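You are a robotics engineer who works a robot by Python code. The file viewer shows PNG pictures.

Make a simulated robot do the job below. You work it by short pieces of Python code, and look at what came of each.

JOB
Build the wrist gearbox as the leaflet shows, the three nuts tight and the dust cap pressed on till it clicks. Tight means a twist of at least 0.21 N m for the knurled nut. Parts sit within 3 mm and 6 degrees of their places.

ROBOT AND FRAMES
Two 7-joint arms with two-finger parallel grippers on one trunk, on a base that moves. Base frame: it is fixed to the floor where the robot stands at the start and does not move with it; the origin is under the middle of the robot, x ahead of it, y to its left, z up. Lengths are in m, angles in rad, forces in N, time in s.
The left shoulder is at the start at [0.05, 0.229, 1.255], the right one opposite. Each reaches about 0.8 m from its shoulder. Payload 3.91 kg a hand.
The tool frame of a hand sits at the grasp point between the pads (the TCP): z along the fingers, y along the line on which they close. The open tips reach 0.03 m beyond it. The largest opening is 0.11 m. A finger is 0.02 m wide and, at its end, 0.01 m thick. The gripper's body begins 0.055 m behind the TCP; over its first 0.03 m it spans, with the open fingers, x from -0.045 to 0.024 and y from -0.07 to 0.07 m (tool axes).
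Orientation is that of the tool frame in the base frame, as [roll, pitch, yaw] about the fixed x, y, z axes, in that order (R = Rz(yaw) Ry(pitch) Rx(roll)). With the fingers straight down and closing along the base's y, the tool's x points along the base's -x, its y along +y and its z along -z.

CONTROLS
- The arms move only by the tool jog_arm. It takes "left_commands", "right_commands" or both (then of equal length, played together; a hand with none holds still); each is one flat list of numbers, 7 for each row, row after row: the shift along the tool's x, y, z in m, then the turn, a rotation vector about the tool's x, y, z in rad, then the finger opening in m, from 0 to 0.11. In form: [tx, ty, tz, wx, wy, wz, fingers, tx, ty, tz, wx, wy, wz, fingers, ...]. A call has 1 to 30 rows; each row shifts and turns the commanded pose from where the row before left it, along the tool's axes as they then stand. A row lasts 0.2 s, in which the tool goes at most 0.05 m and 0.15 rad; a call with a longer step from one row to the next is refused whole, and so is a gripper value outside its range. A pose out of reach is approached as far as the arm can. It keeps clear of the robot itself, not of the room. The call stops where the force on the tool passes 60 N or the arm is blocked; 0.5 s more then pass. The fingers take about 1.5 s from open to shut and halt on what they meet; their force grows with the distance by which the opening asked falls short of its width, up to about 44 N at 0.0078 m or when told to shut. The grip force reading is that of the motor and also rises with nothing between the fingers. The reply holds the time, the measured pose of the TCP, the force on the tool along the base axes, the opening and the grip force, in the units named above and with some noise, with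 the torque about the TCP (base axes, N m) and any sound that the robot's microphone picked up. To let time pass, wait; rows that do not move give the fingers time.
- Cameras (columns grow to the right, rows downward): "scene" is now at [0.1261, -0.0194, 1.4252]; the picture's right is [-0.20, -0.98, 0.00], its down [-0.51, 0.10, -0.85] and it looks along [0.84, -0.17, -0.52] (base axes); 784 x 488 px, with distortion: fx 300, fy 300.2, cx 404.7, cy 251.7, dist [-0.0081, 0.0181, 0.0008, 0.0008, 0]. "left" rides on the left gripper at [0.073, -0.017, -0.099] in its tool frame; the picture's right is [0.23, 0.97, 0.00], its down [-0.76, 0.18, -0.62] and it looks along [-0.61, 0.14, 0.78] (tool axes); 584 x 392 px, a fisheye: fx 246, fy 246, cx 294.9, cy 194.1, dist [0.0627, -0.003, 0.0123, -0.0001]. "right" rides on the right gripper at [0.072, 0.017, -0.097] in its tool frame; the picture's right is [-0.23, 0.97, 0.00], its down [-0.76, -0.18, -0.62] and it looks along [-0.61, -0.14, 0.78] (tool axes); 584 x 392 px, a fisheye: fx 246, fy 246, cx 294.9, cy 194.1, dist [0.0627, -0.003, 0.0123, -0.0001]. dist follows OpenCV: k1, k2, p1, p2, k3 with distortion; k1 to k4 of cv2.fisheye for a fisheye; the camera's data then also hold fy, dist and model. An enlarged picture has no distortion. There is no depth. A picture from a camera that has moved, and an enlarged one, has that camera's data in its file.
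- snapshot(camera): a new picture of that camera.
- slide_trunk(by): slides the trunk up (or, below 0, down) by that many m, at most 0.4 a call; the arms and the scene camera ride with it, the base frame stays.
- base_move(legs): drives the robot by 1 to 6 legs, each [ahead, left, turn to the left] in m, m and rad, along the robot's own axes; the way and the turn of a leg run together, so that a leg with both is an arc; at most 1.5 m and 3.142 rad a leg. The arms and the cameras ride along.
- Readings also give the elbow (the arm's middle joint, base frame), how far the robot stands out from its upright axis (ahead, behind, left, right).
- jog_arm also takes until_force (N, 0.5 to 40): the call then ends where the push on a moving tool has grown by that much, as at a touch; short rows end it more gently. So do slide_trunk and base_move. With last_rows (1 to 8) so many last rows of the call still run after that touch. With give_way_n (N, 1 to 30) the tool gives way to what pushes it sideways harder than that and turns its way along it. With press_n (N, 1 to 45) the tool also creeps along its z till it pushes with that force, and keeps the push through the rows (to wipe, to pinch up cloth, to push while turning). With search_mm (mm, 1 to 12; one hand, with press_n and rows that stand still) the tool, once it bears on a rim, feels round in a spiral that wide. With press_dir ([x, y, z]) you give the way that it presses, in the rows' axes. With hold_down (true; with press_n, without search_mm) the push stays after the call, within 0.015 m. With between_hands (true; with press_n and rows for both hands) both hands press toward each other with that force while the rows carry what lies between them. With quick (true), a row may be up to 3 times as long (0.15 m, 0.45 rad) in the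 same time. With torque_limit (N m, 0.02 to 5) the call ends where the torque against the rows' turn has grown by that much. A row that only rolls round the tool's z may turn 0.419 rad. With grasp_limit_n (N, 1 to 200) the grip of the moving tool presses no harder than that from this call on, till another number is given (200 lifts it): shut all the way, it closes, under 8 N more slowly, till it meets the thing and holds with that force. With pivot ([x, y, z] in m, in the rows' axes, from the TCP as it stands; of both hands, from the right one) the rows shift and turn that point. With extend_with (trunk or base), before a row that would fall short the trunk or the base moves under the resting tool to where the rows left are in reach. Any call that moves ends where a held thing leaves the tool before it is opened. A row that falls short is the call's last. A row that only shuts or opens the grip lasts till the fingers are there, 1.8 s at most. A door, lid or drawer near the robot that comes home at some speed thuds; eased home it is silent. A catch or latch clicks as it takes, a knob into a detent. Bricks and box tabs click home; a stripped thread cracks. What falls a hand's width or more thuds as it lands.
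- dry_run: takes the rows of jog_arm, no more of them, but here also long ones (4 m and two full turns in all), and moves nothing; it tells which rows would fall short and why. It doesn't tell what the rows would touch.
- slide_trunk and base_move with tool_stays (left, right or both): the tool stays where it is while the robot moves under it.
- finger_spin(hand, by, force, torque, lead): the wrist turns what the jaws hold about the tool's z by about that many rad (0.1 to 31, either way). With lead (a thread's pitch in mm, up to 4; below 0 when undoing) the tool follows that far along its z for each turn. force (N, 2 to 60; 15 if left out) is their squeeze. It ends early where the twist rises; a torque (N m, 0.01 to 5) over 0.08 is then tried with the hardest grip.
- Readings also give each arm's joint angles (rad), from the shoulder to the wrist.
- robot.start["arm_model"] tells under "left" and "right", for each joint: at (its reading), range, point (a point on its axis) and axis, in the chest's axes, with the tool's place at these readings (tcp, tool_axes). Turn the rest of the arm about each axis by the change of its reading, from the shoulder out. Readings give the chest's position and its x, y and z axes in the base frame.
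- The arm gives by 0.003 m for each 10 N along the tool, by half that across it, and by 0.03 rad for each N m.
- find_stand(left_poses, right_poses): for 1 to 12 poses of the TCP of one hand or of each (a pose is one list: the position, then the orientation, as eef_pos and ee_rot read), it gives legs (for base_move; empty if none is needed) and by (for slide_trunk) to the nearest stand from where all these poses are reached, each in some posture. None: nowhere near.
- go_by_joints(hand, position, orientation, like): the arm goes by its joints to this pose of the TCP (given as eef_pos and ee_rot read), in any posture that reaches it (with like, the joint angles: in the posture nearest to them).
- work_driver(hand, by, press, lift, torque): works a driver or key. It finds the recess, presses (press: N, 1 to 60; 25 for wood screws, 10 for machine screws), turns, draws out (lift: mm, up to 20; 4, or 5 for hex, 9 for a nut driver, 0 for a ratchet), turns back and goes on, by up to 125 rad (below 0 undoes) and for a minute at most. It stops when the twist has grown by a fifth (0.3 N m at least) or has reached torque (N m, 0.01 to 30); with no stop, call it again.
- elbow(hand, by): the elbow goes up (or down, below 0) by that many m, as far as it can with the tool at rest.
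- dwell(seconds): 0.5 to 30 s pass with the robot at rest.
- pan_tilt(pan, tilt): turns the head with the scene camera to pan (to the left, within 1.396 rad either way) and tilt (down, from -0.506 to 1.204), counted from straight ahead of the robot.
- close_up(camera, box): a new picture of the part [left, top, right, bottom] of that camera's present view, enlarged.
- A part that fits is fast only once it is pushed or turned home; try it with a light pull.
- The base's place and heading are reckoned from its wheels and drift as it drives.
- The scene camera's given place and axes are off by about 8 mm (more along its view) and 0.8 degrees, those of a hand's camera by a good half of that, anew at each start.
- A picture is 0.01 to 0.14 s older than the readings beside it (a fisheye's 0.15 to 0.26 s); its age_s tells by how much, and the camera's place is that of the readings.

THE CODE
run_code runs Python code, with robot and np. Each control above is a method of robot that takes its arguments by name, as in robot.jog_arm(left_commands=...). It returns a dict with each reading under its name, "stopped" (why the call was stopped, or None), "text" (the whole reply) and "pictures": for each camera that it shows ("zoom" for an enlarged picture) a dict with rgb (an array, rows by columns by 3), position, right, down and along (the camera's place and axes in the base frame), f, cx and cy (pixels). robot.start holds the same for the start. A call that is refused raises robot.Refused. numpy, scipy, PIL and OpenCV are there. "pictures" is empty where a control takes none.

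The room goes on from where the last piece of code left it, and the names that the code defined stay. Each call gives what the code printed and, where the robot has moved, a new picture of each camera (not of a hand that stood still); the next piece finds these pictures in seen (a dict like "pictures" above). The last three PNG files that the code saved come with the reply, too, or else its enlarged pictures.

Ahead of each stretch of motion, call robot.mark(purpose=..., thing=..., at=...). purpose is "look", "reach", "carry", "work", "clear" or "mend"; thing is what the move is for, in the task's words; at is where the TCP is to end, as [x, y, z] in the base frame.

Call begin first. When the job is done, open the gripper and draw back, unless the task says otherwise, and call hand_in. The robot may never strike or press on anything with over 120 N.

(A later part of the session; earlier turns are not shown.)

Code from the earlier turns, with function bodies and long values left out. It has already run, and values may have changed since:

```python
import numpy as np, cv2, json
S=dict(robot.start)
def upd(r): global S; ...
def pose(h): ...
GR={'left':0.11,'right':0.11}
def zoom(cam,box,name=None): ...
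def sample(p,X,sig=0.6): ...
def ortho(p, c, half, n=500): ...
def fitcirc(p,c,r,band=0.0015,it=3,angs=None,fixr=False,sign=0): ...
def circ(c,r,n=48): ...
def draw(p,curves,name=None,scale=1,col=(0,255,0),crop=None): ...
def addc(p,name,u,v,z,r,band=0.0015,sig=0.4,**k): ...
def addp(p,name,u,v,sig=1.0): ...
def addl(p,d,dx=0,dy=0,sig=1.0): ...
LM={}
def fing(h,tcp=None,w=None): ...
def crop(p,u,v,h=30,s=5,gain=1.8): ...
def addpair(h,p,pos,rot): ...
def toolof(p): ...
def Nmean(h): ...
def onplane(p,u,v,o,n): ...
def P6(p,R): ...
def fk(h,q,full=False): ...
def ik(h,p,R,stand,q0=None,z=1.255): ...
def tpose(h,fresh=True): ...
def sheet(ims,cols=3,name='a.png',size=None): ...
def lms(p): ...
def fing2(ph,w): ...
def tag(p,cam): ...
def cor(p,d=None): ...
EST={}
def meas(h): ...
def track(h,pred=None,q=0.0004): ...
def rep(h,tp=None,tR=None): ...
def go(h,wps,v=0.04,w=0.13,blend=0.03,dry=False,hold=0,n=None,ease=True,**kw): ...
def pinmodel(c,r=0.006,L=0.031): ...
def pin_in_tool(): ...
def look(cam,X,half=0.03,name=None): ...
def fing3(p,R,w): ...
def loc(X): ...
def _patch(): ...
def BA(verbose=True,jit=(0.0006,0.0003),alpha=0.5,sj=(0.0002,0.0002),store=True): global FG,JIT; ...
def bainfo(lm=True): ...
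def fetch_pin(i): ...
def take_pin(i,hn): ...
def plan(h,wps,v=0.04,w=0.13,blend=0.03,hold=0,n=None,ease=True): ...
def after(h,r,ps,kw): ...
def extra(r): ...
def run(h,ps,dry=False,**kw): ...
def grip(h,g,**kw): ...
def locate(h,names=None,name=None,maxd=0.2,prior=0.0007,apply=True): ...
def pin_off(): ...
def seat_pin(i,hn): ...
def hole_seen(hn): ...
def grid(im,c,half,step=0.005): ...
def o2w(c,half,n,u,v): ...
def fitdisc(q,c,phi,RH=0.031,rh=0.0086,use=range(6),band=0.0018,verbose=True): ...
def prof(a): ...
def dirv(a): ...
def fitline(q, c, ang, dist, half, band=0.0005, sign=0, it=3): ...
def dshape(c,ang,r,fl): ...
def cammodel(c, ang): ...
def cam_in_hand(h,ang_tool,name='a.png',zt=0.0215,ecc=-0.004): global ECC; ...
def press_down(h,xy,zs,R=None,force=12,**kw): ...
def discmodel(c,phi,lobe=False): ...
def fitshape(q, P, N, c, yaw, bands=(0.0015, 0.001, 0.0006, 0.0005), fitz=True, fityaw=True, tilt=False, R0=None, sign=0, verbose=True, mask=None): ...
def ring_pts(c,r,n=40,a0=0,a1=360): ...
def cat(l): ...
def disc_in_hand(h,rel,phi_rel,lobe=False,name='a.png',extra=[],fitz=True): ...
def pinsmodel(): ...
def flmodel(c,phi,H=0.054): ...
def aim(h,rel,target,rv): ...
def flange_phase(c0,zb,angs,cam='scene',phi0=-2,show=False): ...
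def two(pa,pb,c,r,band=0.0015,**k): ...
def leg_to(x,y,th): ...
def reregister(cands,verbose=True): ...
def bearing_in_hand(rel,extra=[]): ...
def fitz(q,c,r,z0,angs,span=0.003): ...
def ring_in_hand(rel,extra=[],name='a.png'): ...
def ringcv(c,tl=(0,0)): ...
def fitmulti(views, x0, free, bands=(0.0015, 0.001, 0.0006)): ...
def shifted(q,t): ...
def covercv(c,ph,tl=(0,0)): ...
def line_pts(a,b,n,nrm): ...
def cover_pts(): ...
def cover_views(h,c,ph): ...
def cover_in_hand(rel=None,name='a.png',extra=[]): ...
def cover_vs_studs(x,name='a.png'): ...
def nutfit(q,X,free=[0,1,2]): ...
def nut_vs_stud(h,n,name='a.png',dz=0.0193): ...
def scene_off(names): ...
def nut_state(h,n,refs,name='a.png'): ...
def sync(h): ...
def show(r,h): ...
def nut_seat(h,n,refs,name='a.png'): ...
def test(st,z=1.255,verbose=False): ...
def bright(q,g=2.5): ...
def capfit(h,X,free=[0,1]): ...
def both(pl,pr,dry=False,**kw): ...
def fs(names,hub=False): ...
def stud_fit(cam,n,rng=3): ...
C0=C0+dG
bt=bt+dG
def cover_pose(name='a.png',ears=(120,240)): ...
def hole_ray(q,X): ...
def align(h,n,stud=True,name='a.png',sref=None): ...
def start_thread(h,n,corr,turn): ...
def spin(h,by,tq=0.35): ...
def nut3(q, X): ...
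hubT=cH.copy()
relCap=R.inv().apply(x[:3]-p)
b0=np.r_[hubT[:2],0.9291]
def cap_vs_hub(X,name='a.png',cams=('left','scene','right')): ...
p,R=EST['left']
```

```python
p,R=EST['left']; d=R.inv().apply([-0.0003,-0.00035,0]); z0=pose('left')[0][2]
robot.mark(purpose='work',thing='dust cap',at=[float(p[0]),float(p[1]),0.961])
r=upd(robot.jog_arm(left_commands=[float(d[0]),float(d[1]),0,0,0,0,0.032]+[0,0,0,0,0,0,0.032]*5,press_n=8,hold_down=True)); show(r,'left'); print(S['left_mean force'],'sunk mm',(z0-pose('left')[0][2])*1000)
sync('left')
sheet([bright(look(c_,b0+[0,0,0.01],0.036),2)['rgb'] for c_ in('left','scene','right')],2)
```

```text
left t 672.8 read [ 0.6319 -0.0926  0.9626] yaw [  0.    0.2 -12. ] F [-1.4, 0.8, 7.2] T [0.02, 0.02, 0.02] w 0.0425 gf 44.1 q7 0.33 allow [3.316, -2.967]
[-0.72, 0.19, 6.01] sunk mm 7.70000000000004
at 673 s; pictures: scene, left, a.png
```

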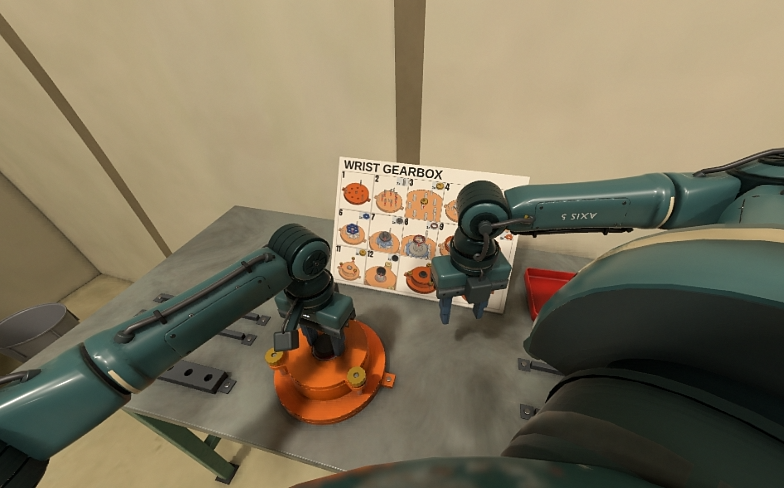

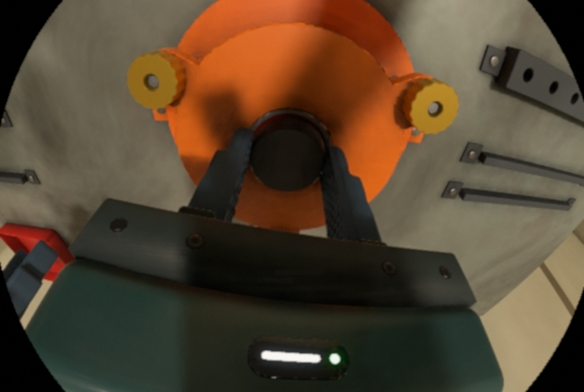

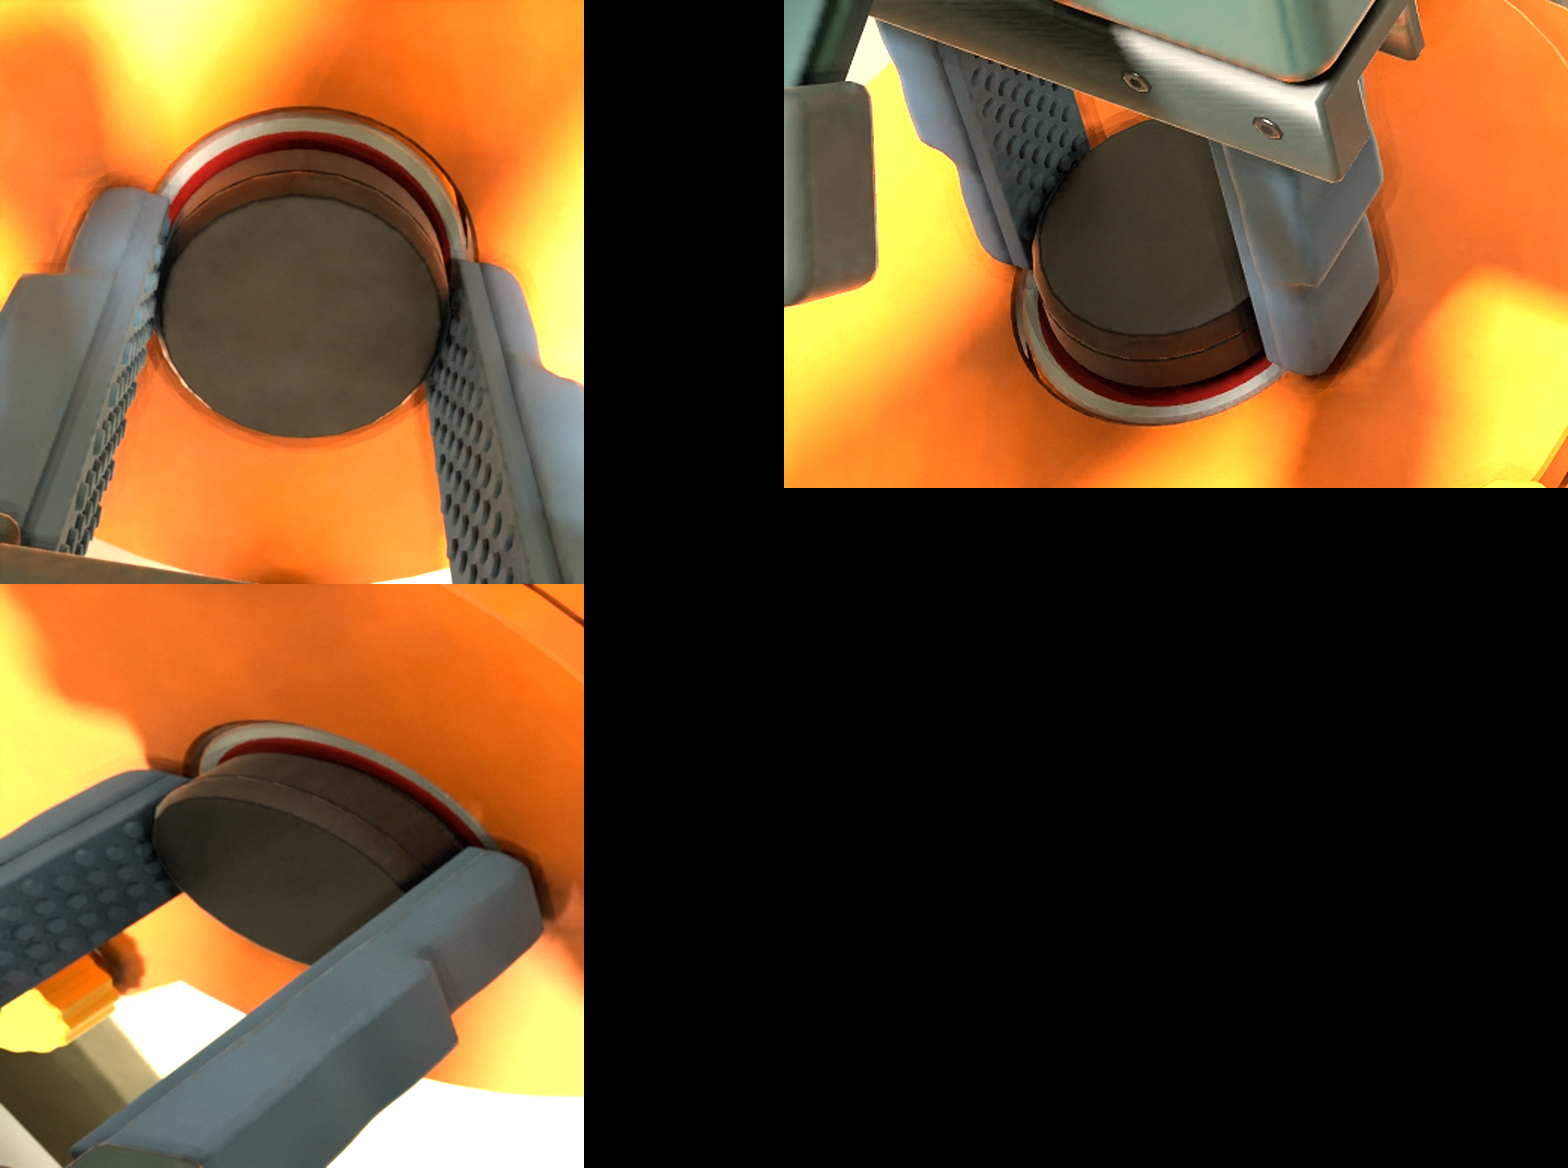

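```python
z1=pose('left')[0][2]
r=upd(robot.jog_arm(left_commands=[0,0,0,0,0,0,0.032]*8,press_n=28)); show(r,'left'); print(S['left_mean force'],'sunk mm',(z1-pose('left')[0][2])*1000)
print([l for l in r['text'].split('\n') if not l.startswith(('left_','right_','chest','head','trunk','robot','stands'))])
sync('left')
sheet([bright(look(c_,b0+[0,0,0.01],0.036),2)['rgb'] for c_ in('left','scene','right')],2)
```

```text
>> None | heard: snap
left t 674.6 read [ 0.6329 -0.0912  0.9617] yaw [  0.2   0.  -12. ] F [-3.7, 3.0, 26.7] T [0.0, 0.15, -0.03] w 0.0425 gf 44.1 q7 0.326 allow [3.316, -2.967]
[-3.23, 2.11, 24.28] sunk mm 0.9000000000000119
['clock: 674.6', "left joints allow a turn about the tool's z of: [3.316, -2.967]", 'heard: snap']
at 675 s; pictures: scene, a.png
```

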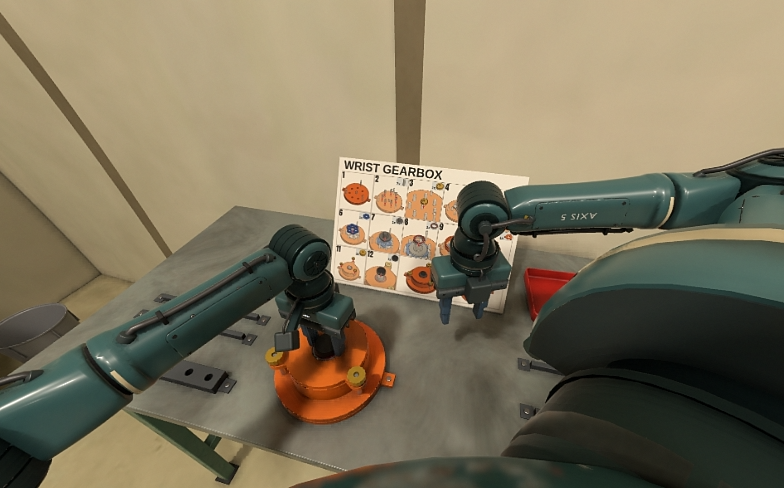

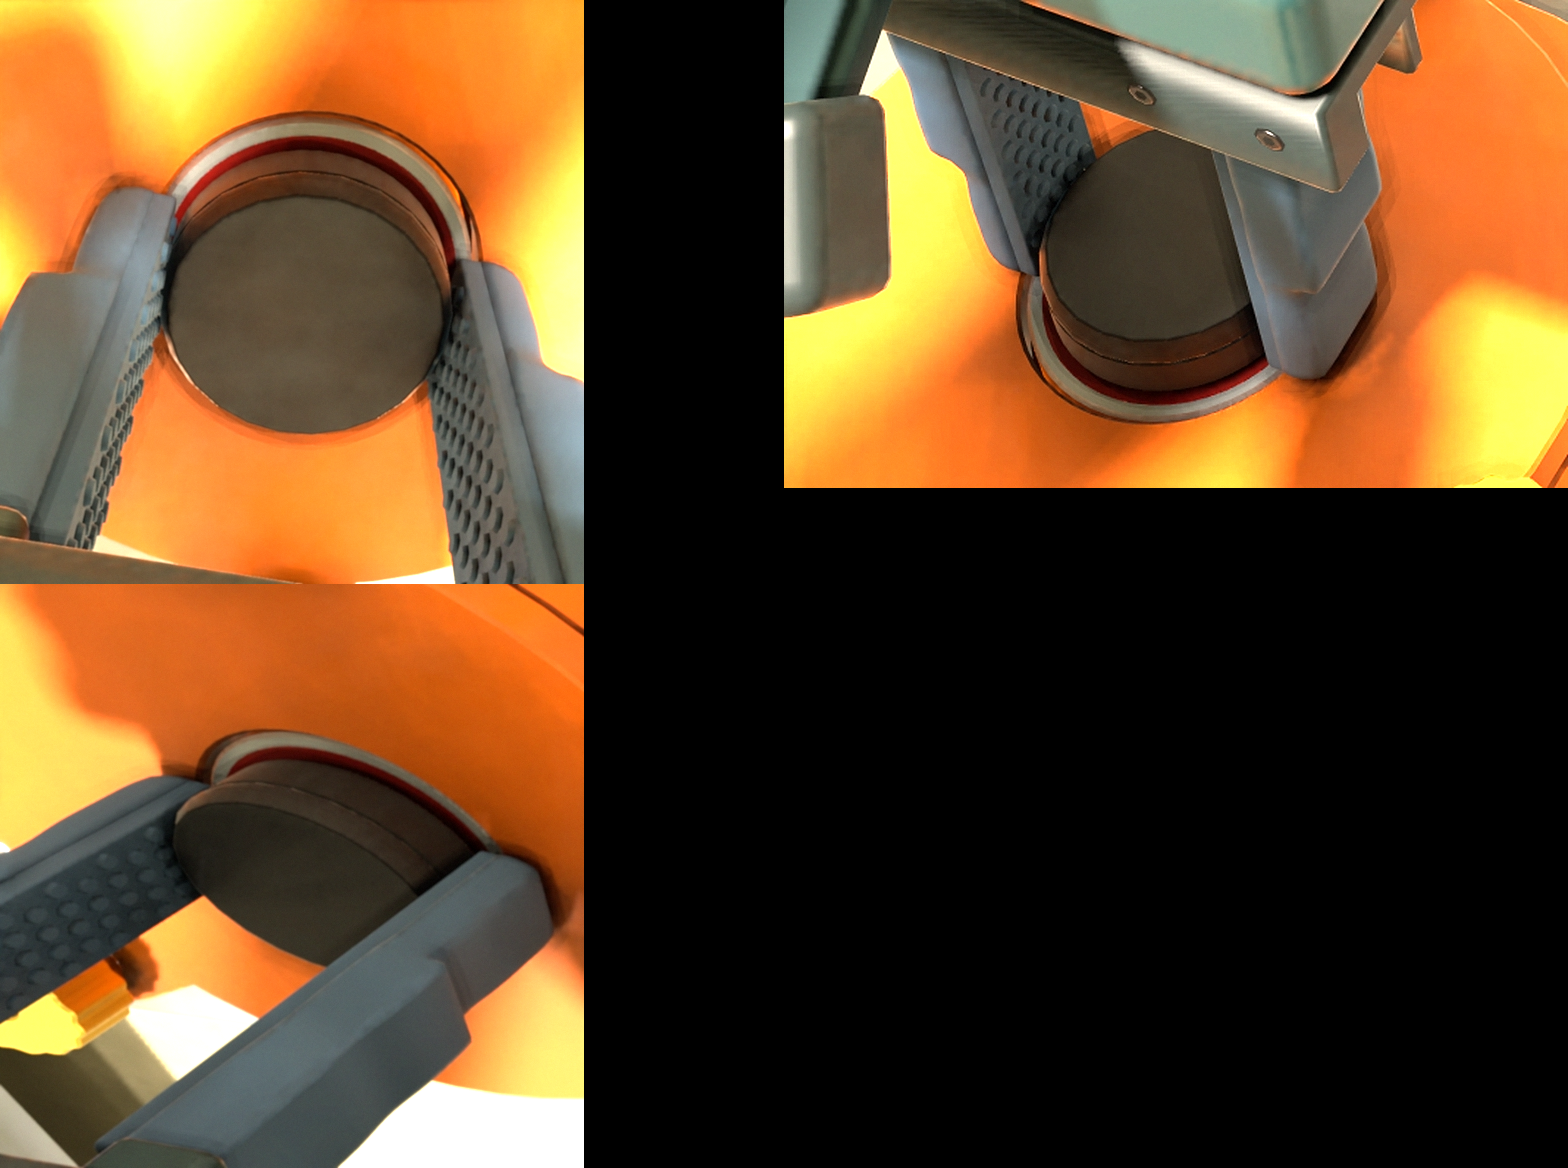

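```python
r=upd(robot.jog_arm(left_commands=[0,0,-0.0004,0,0,0,0.032]+[0,0,0,0,0,0,0.032]*2)); show(r,'left'); print(S['left_mean force'])
sync('left')
```

```text
left t 675.3 read [ 0.633  -0.0912  0.9616] yaw [  0.2   0.  -12. ] F [-4.1, 1.9, 27.1] T [0.04, 0.11, 0.0] w 0.0425 gf 43.3 q7 0.326 allow [3.316, -2.967]
[-3.34, 2.12, 26.27]
at 675 s; pictures: scene
```

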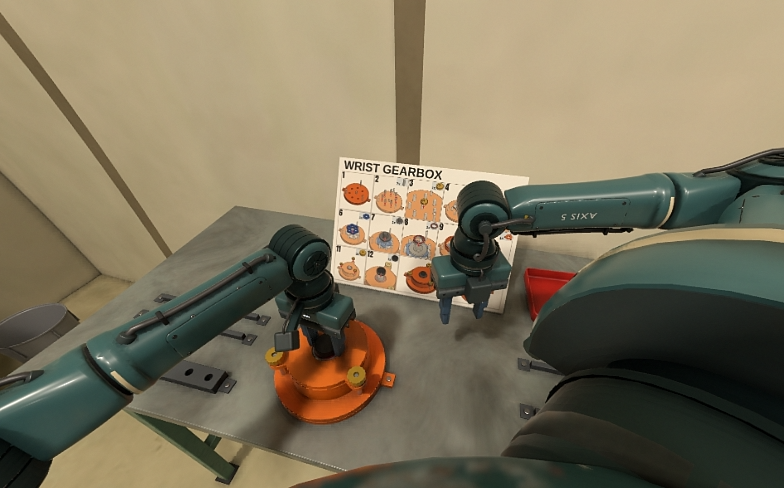

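```python
F0=S['left_mean force'][2]; zc=pose('left')[0][2]
r=upd(robot.jog_arm(left_commands=[0,0,-0.002,0,0,0,0.032]*3+[0,0,0,0,0,0,0.032]*3)); F1=S['left_mean force'][2]; print(S['left_mean force'],(pose('left')[0][2]-zc)*1000)
k=(F0-F1)/0.006; dz=float(np.clip((F1+3.2)/k,0.0005,0.005)); print('k',k,'dz',dz)
r=upd(robot.jog_arm(left_commands=[0,0,-dz/2,0,0,0,0.032]*2+[0,0,0,0,0,0,0.032]*4)); show(r,'left'); print(S['left_mean force'],(pose('left')[0][2]-zc)*1000)
sync('left')
sheet([bright(look(c_,b0+[0,0,0.01],0.036),2)['rgb'] for c_ in('left','scene','right')],2)
```

```text
[-1.99, 1.55, 14.58] 0.0
k 1948.3333333333333 dz 0.005
left t 677.9 read [ 0.633  -0.0912  0.9617] yaw [  0.2   0.  -12. ] F [-0.5, -0.6, 4.7] T [0.12, -0.09, 0.04] w 0.0425 gf 43.7 q7 0.332 allow [3.316, -2.967]
[-0.75, 0.24, 4.12] 0.09999999999998899
at 678 s; pictures: scene, a.png
```

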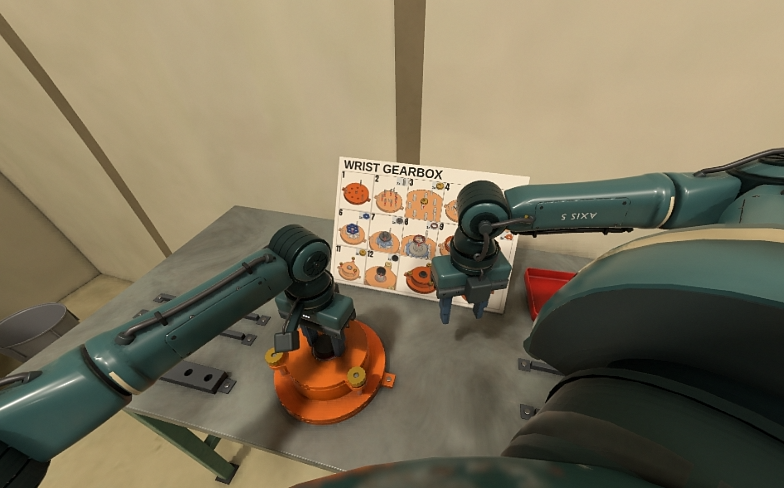

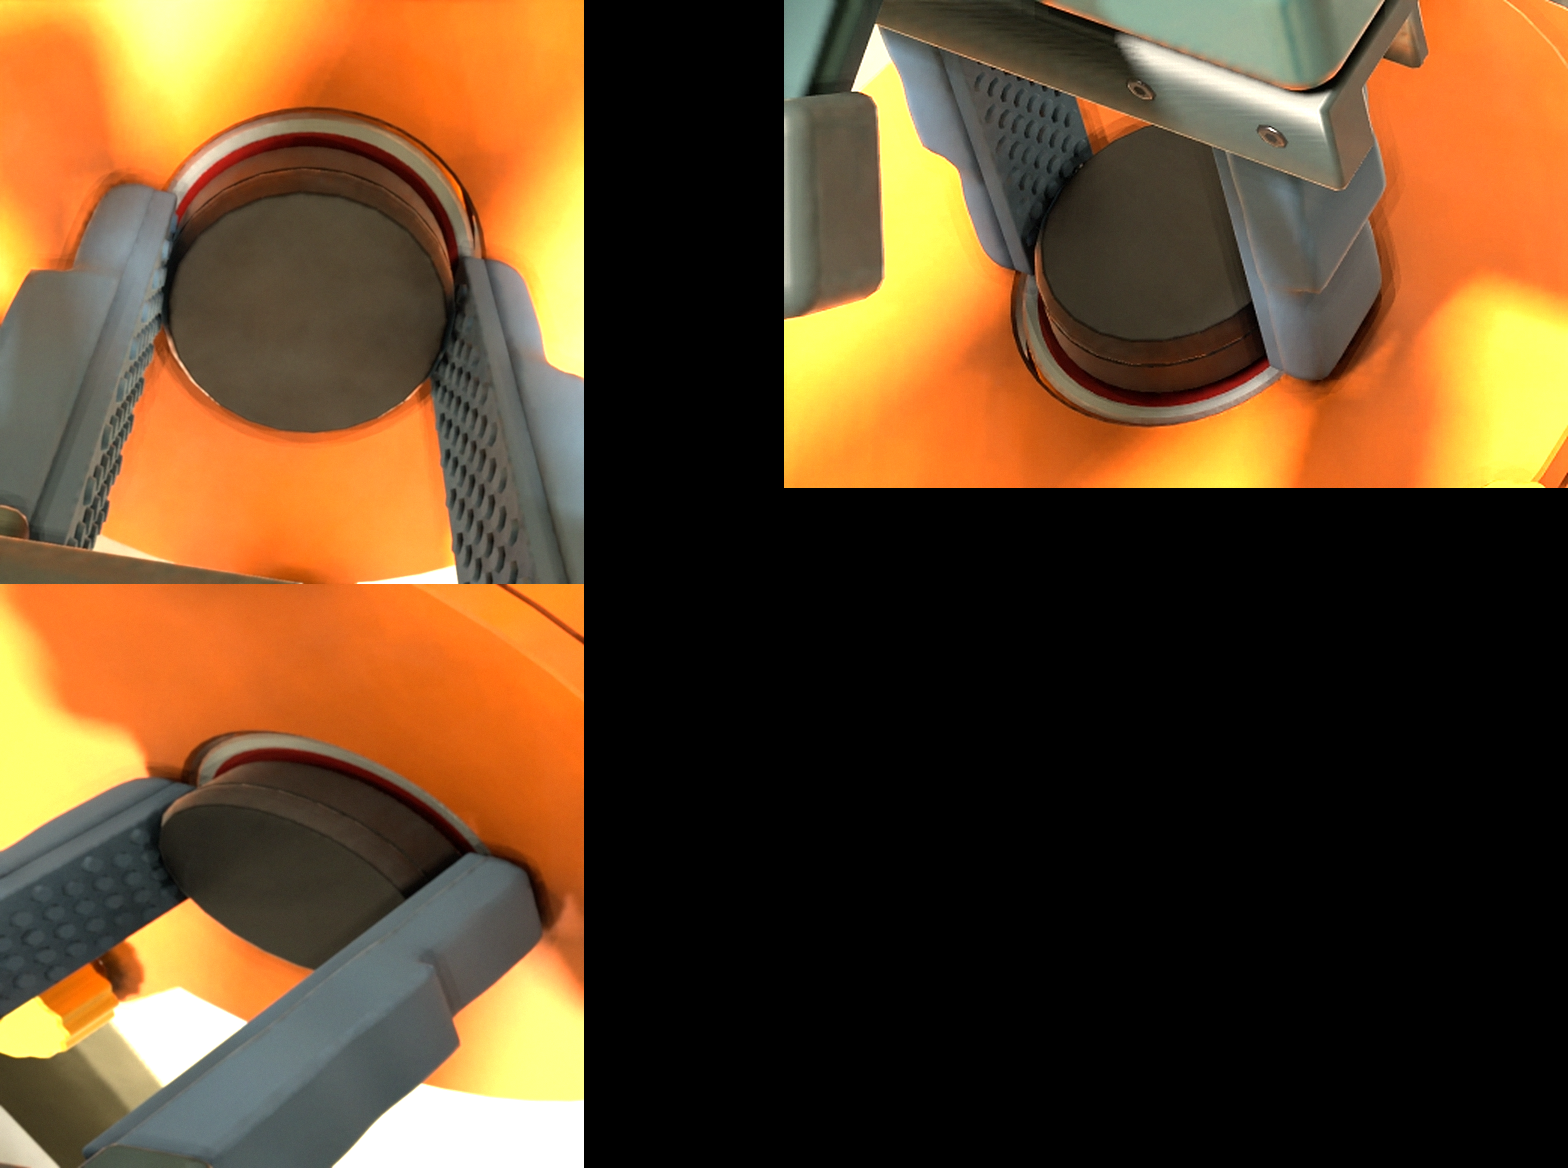

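```python
r=upd(robot.jog_arm(left_commands=[0,0,-0.0017,0,0,0,0.032]*2+[0,0,0,0,0,0,0.032]*4)); show(r,'left'); print(S['left_mean force'],(pose('left')[0][2]-zc)*1000)
sync('left')
sheet([bright(look(c_,b0+[0,0,0.01],0.036),2)['rgb'] for c_ in('left','scene','right')],2)
```

```text
left t 679.2 read [ 0.633  -0.091   0.9618] yaw [  0.2   0.1 -12. ] F [-0.5, -1.1, -3.7] T [0.1, -0.04, 0.03] w 0.0425 gf 43.8 q7 0.332 allow [3.316, -2.967]
[-0.13, -0.25, -3.02] 0.19999999999997797
at 679 s; pictures: scene, a.png
```

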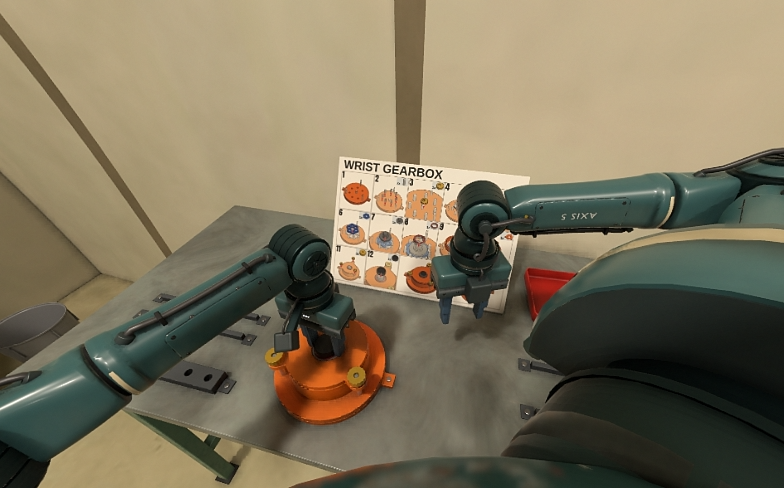

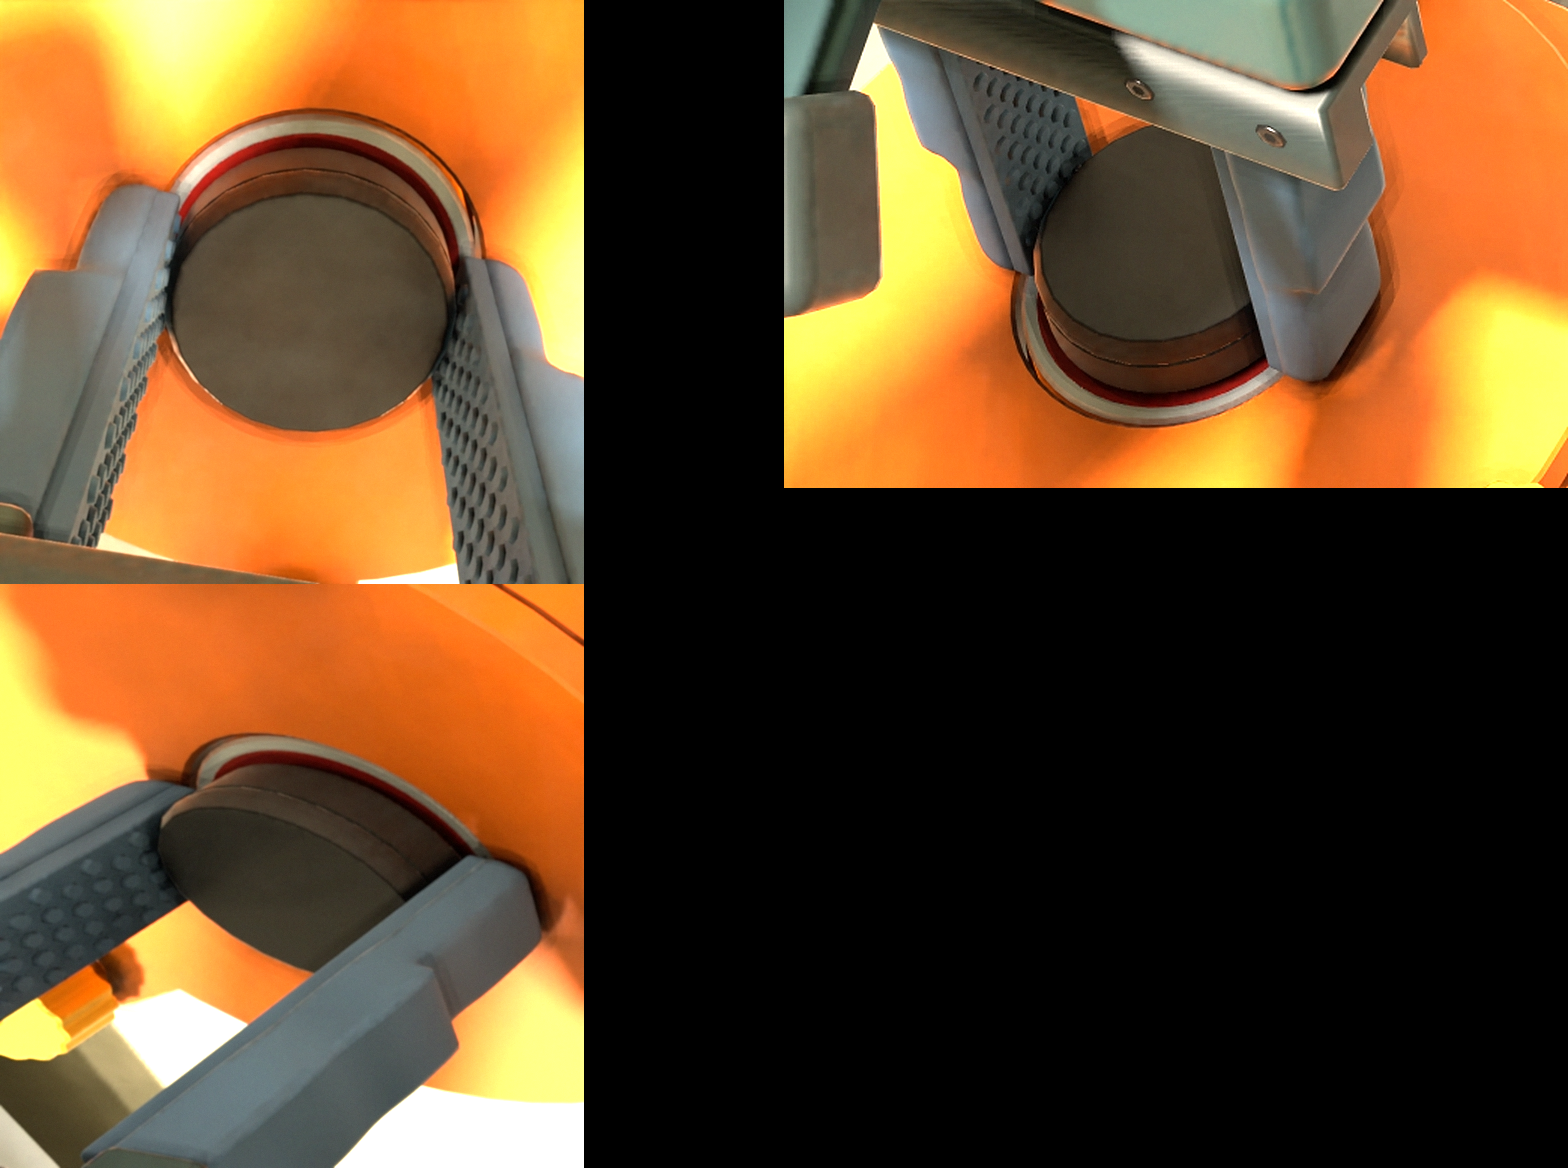

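```python
GR['left']=0.032; sync('left')
robot.mark(purpose='clear',thing='dust cap',at=[0.53,0.06,1.06])
r=grip('left',0.060)
p,R=EST['left']
r=go('left',[(p+[-0.001,0.001,0.04],None,0.066),(np.array([0.53,0.06,1.06]),None,0.07)],v=0.04,blend=0.025,hold=2)
soL,_=stud_fit('scene','studL',1); soR,_=stud_fit('scene','studR',1)
xc=cap_vs_hub(b0+[0,0,0.0135],name='b.png',cams=('scene','right'))
vs=[look('scene',bt,0.085),look('right',bt-[0,0,0.02],0.12),look('left',bt-[0,0,0.02],0.12)]
sheet([v['rgb'] for v in vs if v is not None],2)
```

```text
left t=679.8 est [ 0.6319 -0.0911  0.9624] rot [  0.19  -0.04 -12.14] F [-0.1, 0.1, 0.1] T [0.0, 0.04, 0.02] w 0.0596 gf 0.1
    cam-aim [-0.6  0.6  2.2] read-aim [ 1.2 -0.5  1.2] rot mrad [-1.  -3.5 -1.3] q [ 1.22 -0.15 -1.46  1.24  1.18 -1.61  0.33]
left t=682.2 est [0.5293 0.0595 1.0597] rot [  0.13  -0.05 -12.19] F [0.3, 0.7, -0.3] T [-0.01, 0.01, 0.02] w 0.0699 gf 0.0
    cam-aim [-2.5 -1.  -0.1] read-aim [-0.1 -0.8 -1.1] rot mrad [-2.  -3.6 -2.2] q [ 1.34  0.37 -1.3   1.65  1.37 -1.77  0.2 ]
   scene studL [0.9306 0.1221 0.    ] 2.96 0.042
   scene studR [0.0699 0.4225 0.    ] 2.96 0.022
  multi [ 0.6323 -0.0923  0.9291] rot deg [0. 0. 0.] med 0.051 n 100
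  multi [ 0.6321 -0.0929  0.9426] rot deg [0. 0. 0.] med 0.143 n 80
scene cap-hub [ 0.3789  0.0772 13.5   ]
  multi [ 0.6342 -0.0925  0.9291] rot deg [0. 0. 0.] med 0.257 n 100
  multi [ 0.6312 -0.0927  0.9426] rot deg [0. 0. 0.] med 0.237 n 80
right cap-hub [-0.5386  0.3233 13.5   ]
  multi [ 0.6317 -0.0934  0.9434] rot deg [0. 0. 0.] med 0.159 n 160
joint cap-hub [-0.0205 -0.4439 14.2843]
at 682 s; pictures: scene, left, b.png, a.png
```

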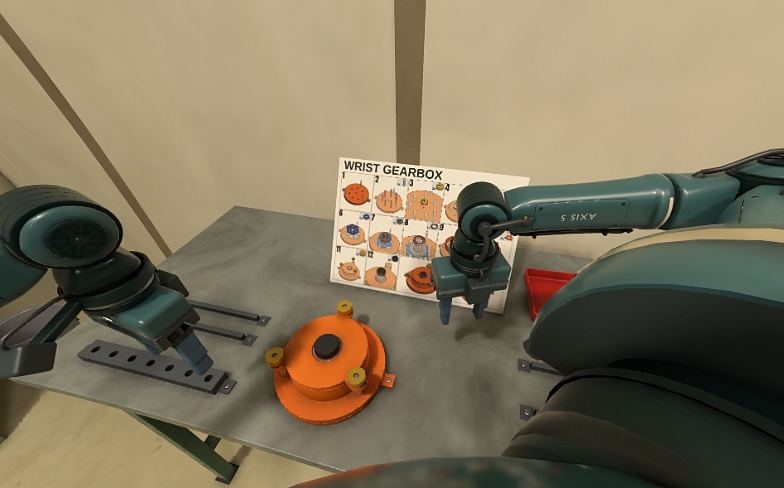

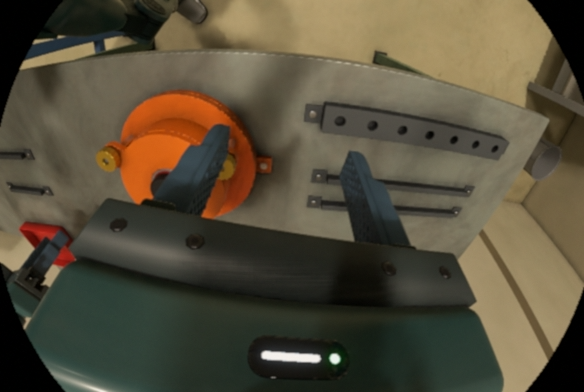

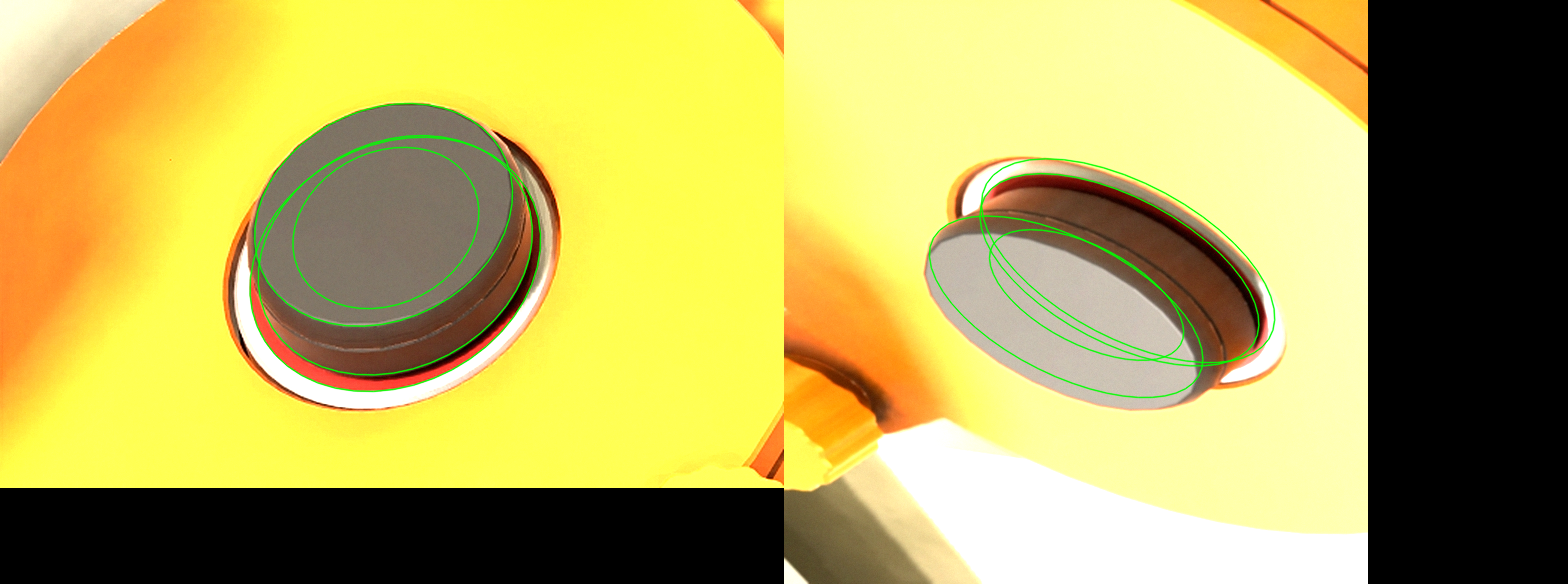

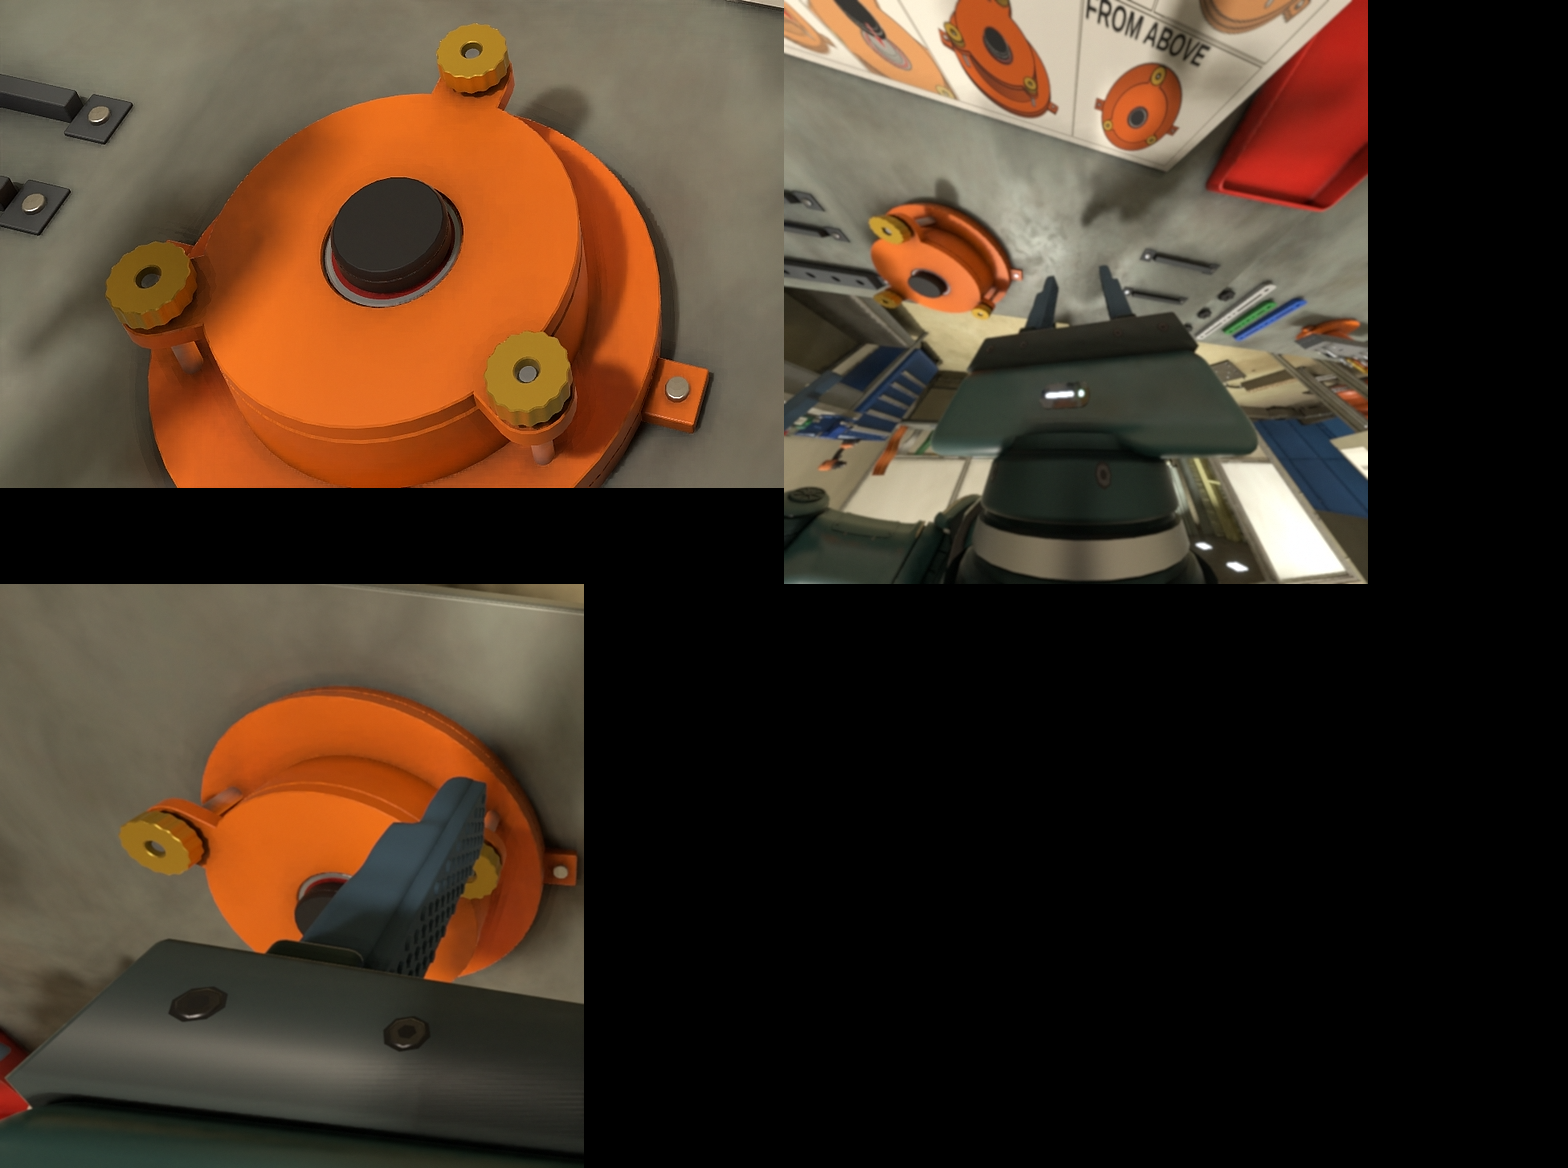

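```python
ims=[]
for n in('studF','studL','studR'):
    q=cor(look('scene',LM[n]+[0,0,0.002],0.008)); d,_=stud_fit('scene',n,1); cs=LM[n]+d
    q2=cor(look('scene',LM[n]+[0,0,0.002],0.016))
    u=cs-q['position']; az=np.degrees(np.arctan2(u[1],u[0]))
    cs,rr,e,E=fitcirc(q,cs,0.003,band=0.0004,it=3,angs=np.radians(np.linspace(az-115,az+115,50)),fixr=True)
    best=None
    for z in np.arange(0.9440,0.9462,0.00005):
        th=np.radians(np.arange(0,360,5)); U=np.stack([np.cos(th),np.sin(th),0*th],1)
        for r_ in(0.0047,0.0048,0.0049):
            c=np.r_[cs[:2],z]; g=np.linalg.norm(sample(q,(c+U*(r_+0.0001))[:,None])-sample(q,(c+U*(r_-0.0001))[:,None]),axis=2).ravel(); s=np.sqrt(g).mean()
            if best is None or s>best[0]: best=(s,z,r_)
    print(n,'nut top above tip mm',round((best[1]-0.9423)*1000,2),best[2],round(e*1e3,3))
    im=draw(q,[circ(cs,0.003),circ(np.r_[cs[:2],best[1]],best[2])]); ims.append(cv2.resize(im[144:344,272:512],None,fx=3,fy=3,interpolation=cv2.INTER_CUBIC))
sheet(ims,2,'a.png')
vs=[look('right',[*(C0[:2]+0.072*dirv(a)[:2]),0.919],0.03) for a in(-15,-65,-110)]+[look('scene',[*(C0[:2]+0.072*dirv(a)[:2]),0.919],0.03) for a in(190,)]
sheet([v['rgb'] for v in vs if v is not None],2,'b.png')
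```

```text
scene studF [ 0.1881 -0.515   0.    ] 2.9 0.041
studF nut top above tip mm 3.1 0.0048 0.022
   scene studL [0.9217 0.0987 0.    ] 2.98 0.047
studL nut top above tip mm 3.05 0.0048 0.034
   scene studR [0.0688 0.4229 0.    ] 2.96 0.02
studR nut top above tip mm 3.15 0.0048 0.02
at 682 s; pictures: a.png, b.png
```

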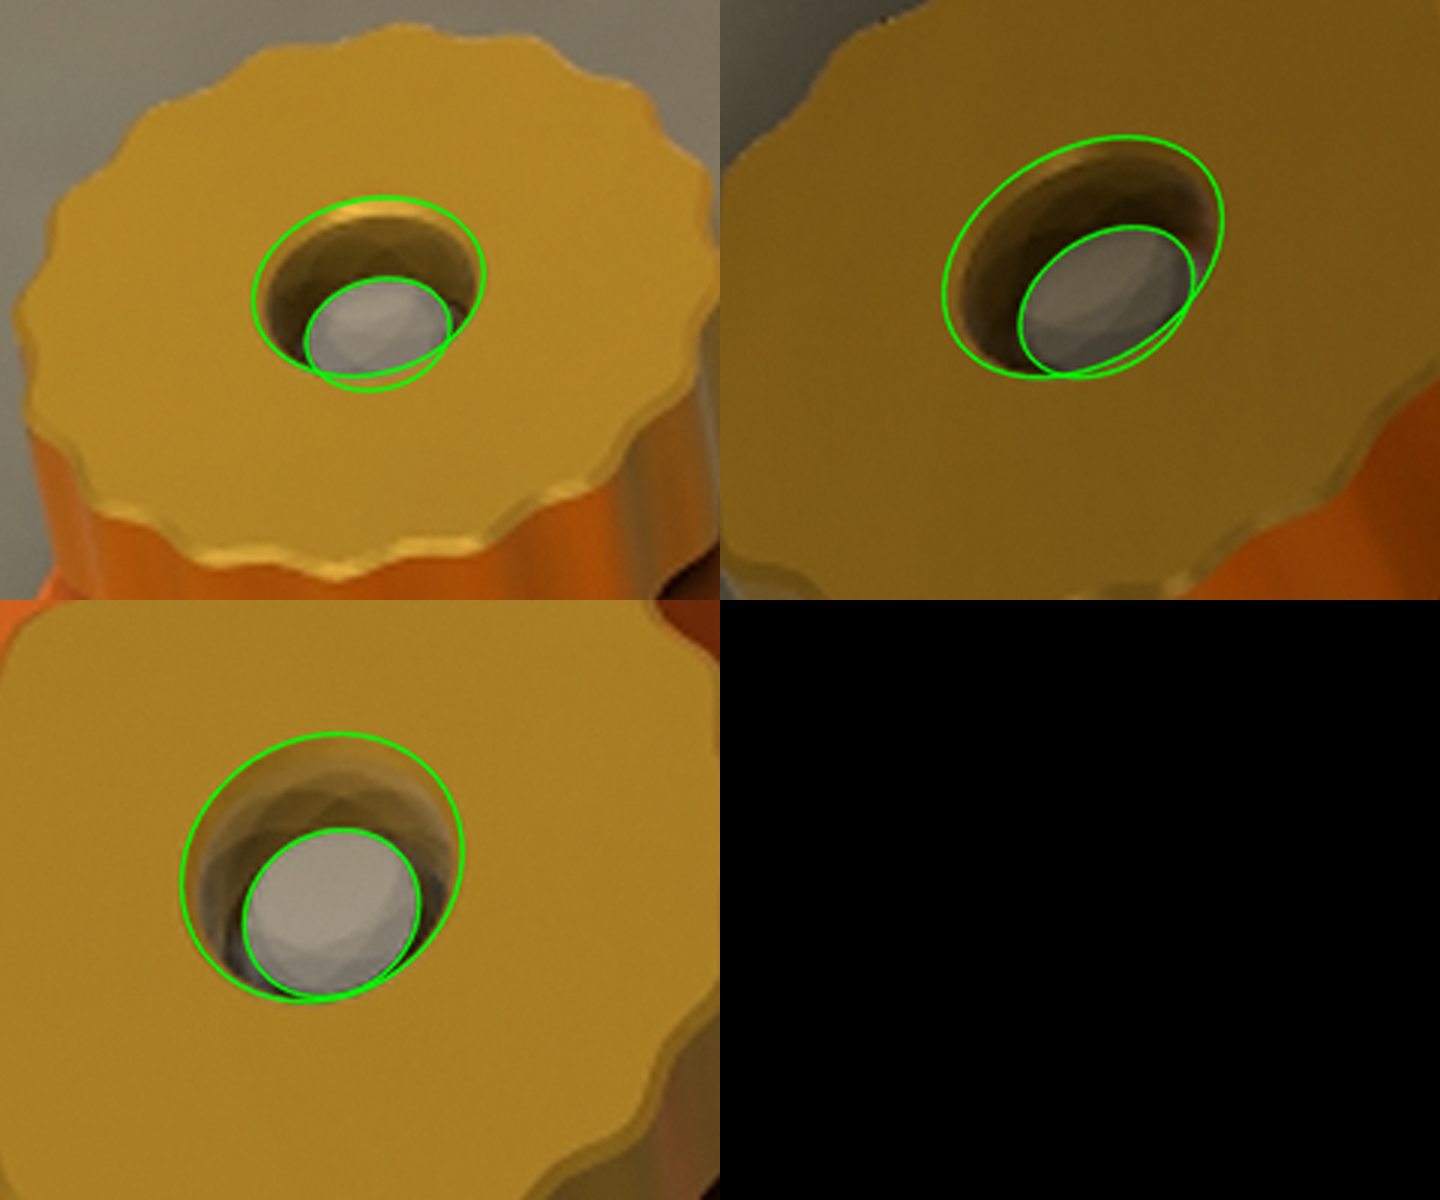

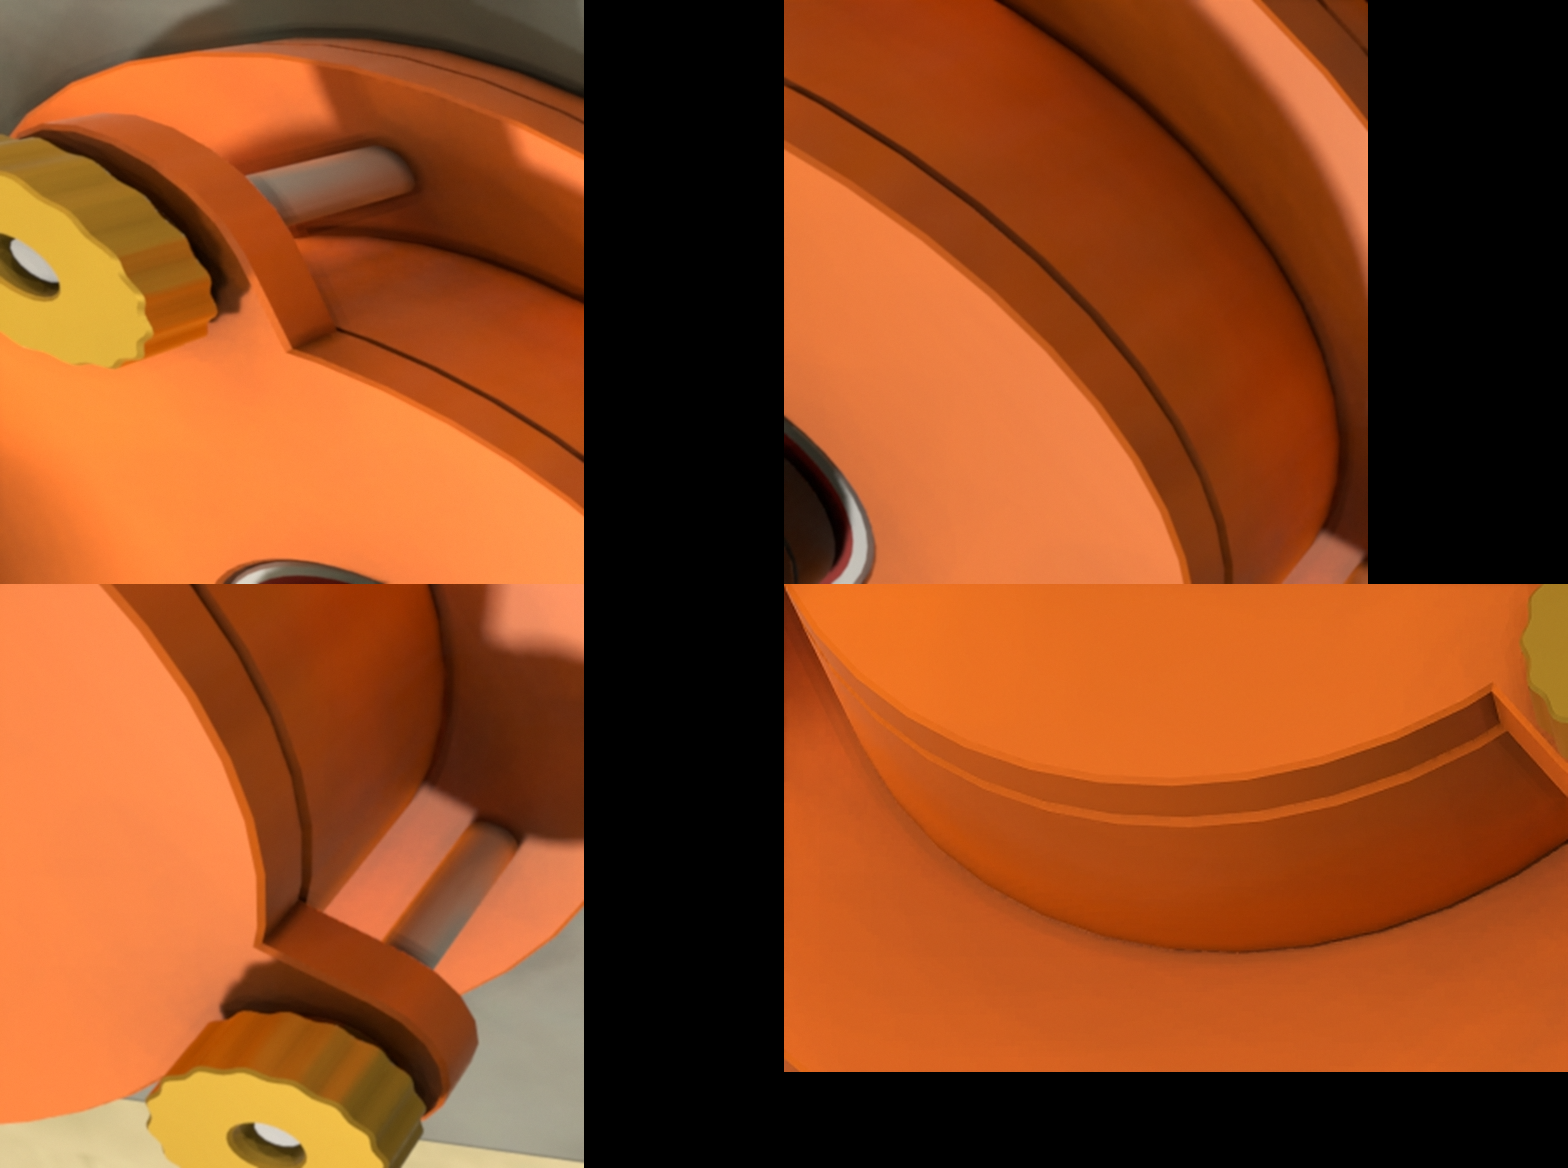

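Request:
hand_in()

```text
Handed in.
```

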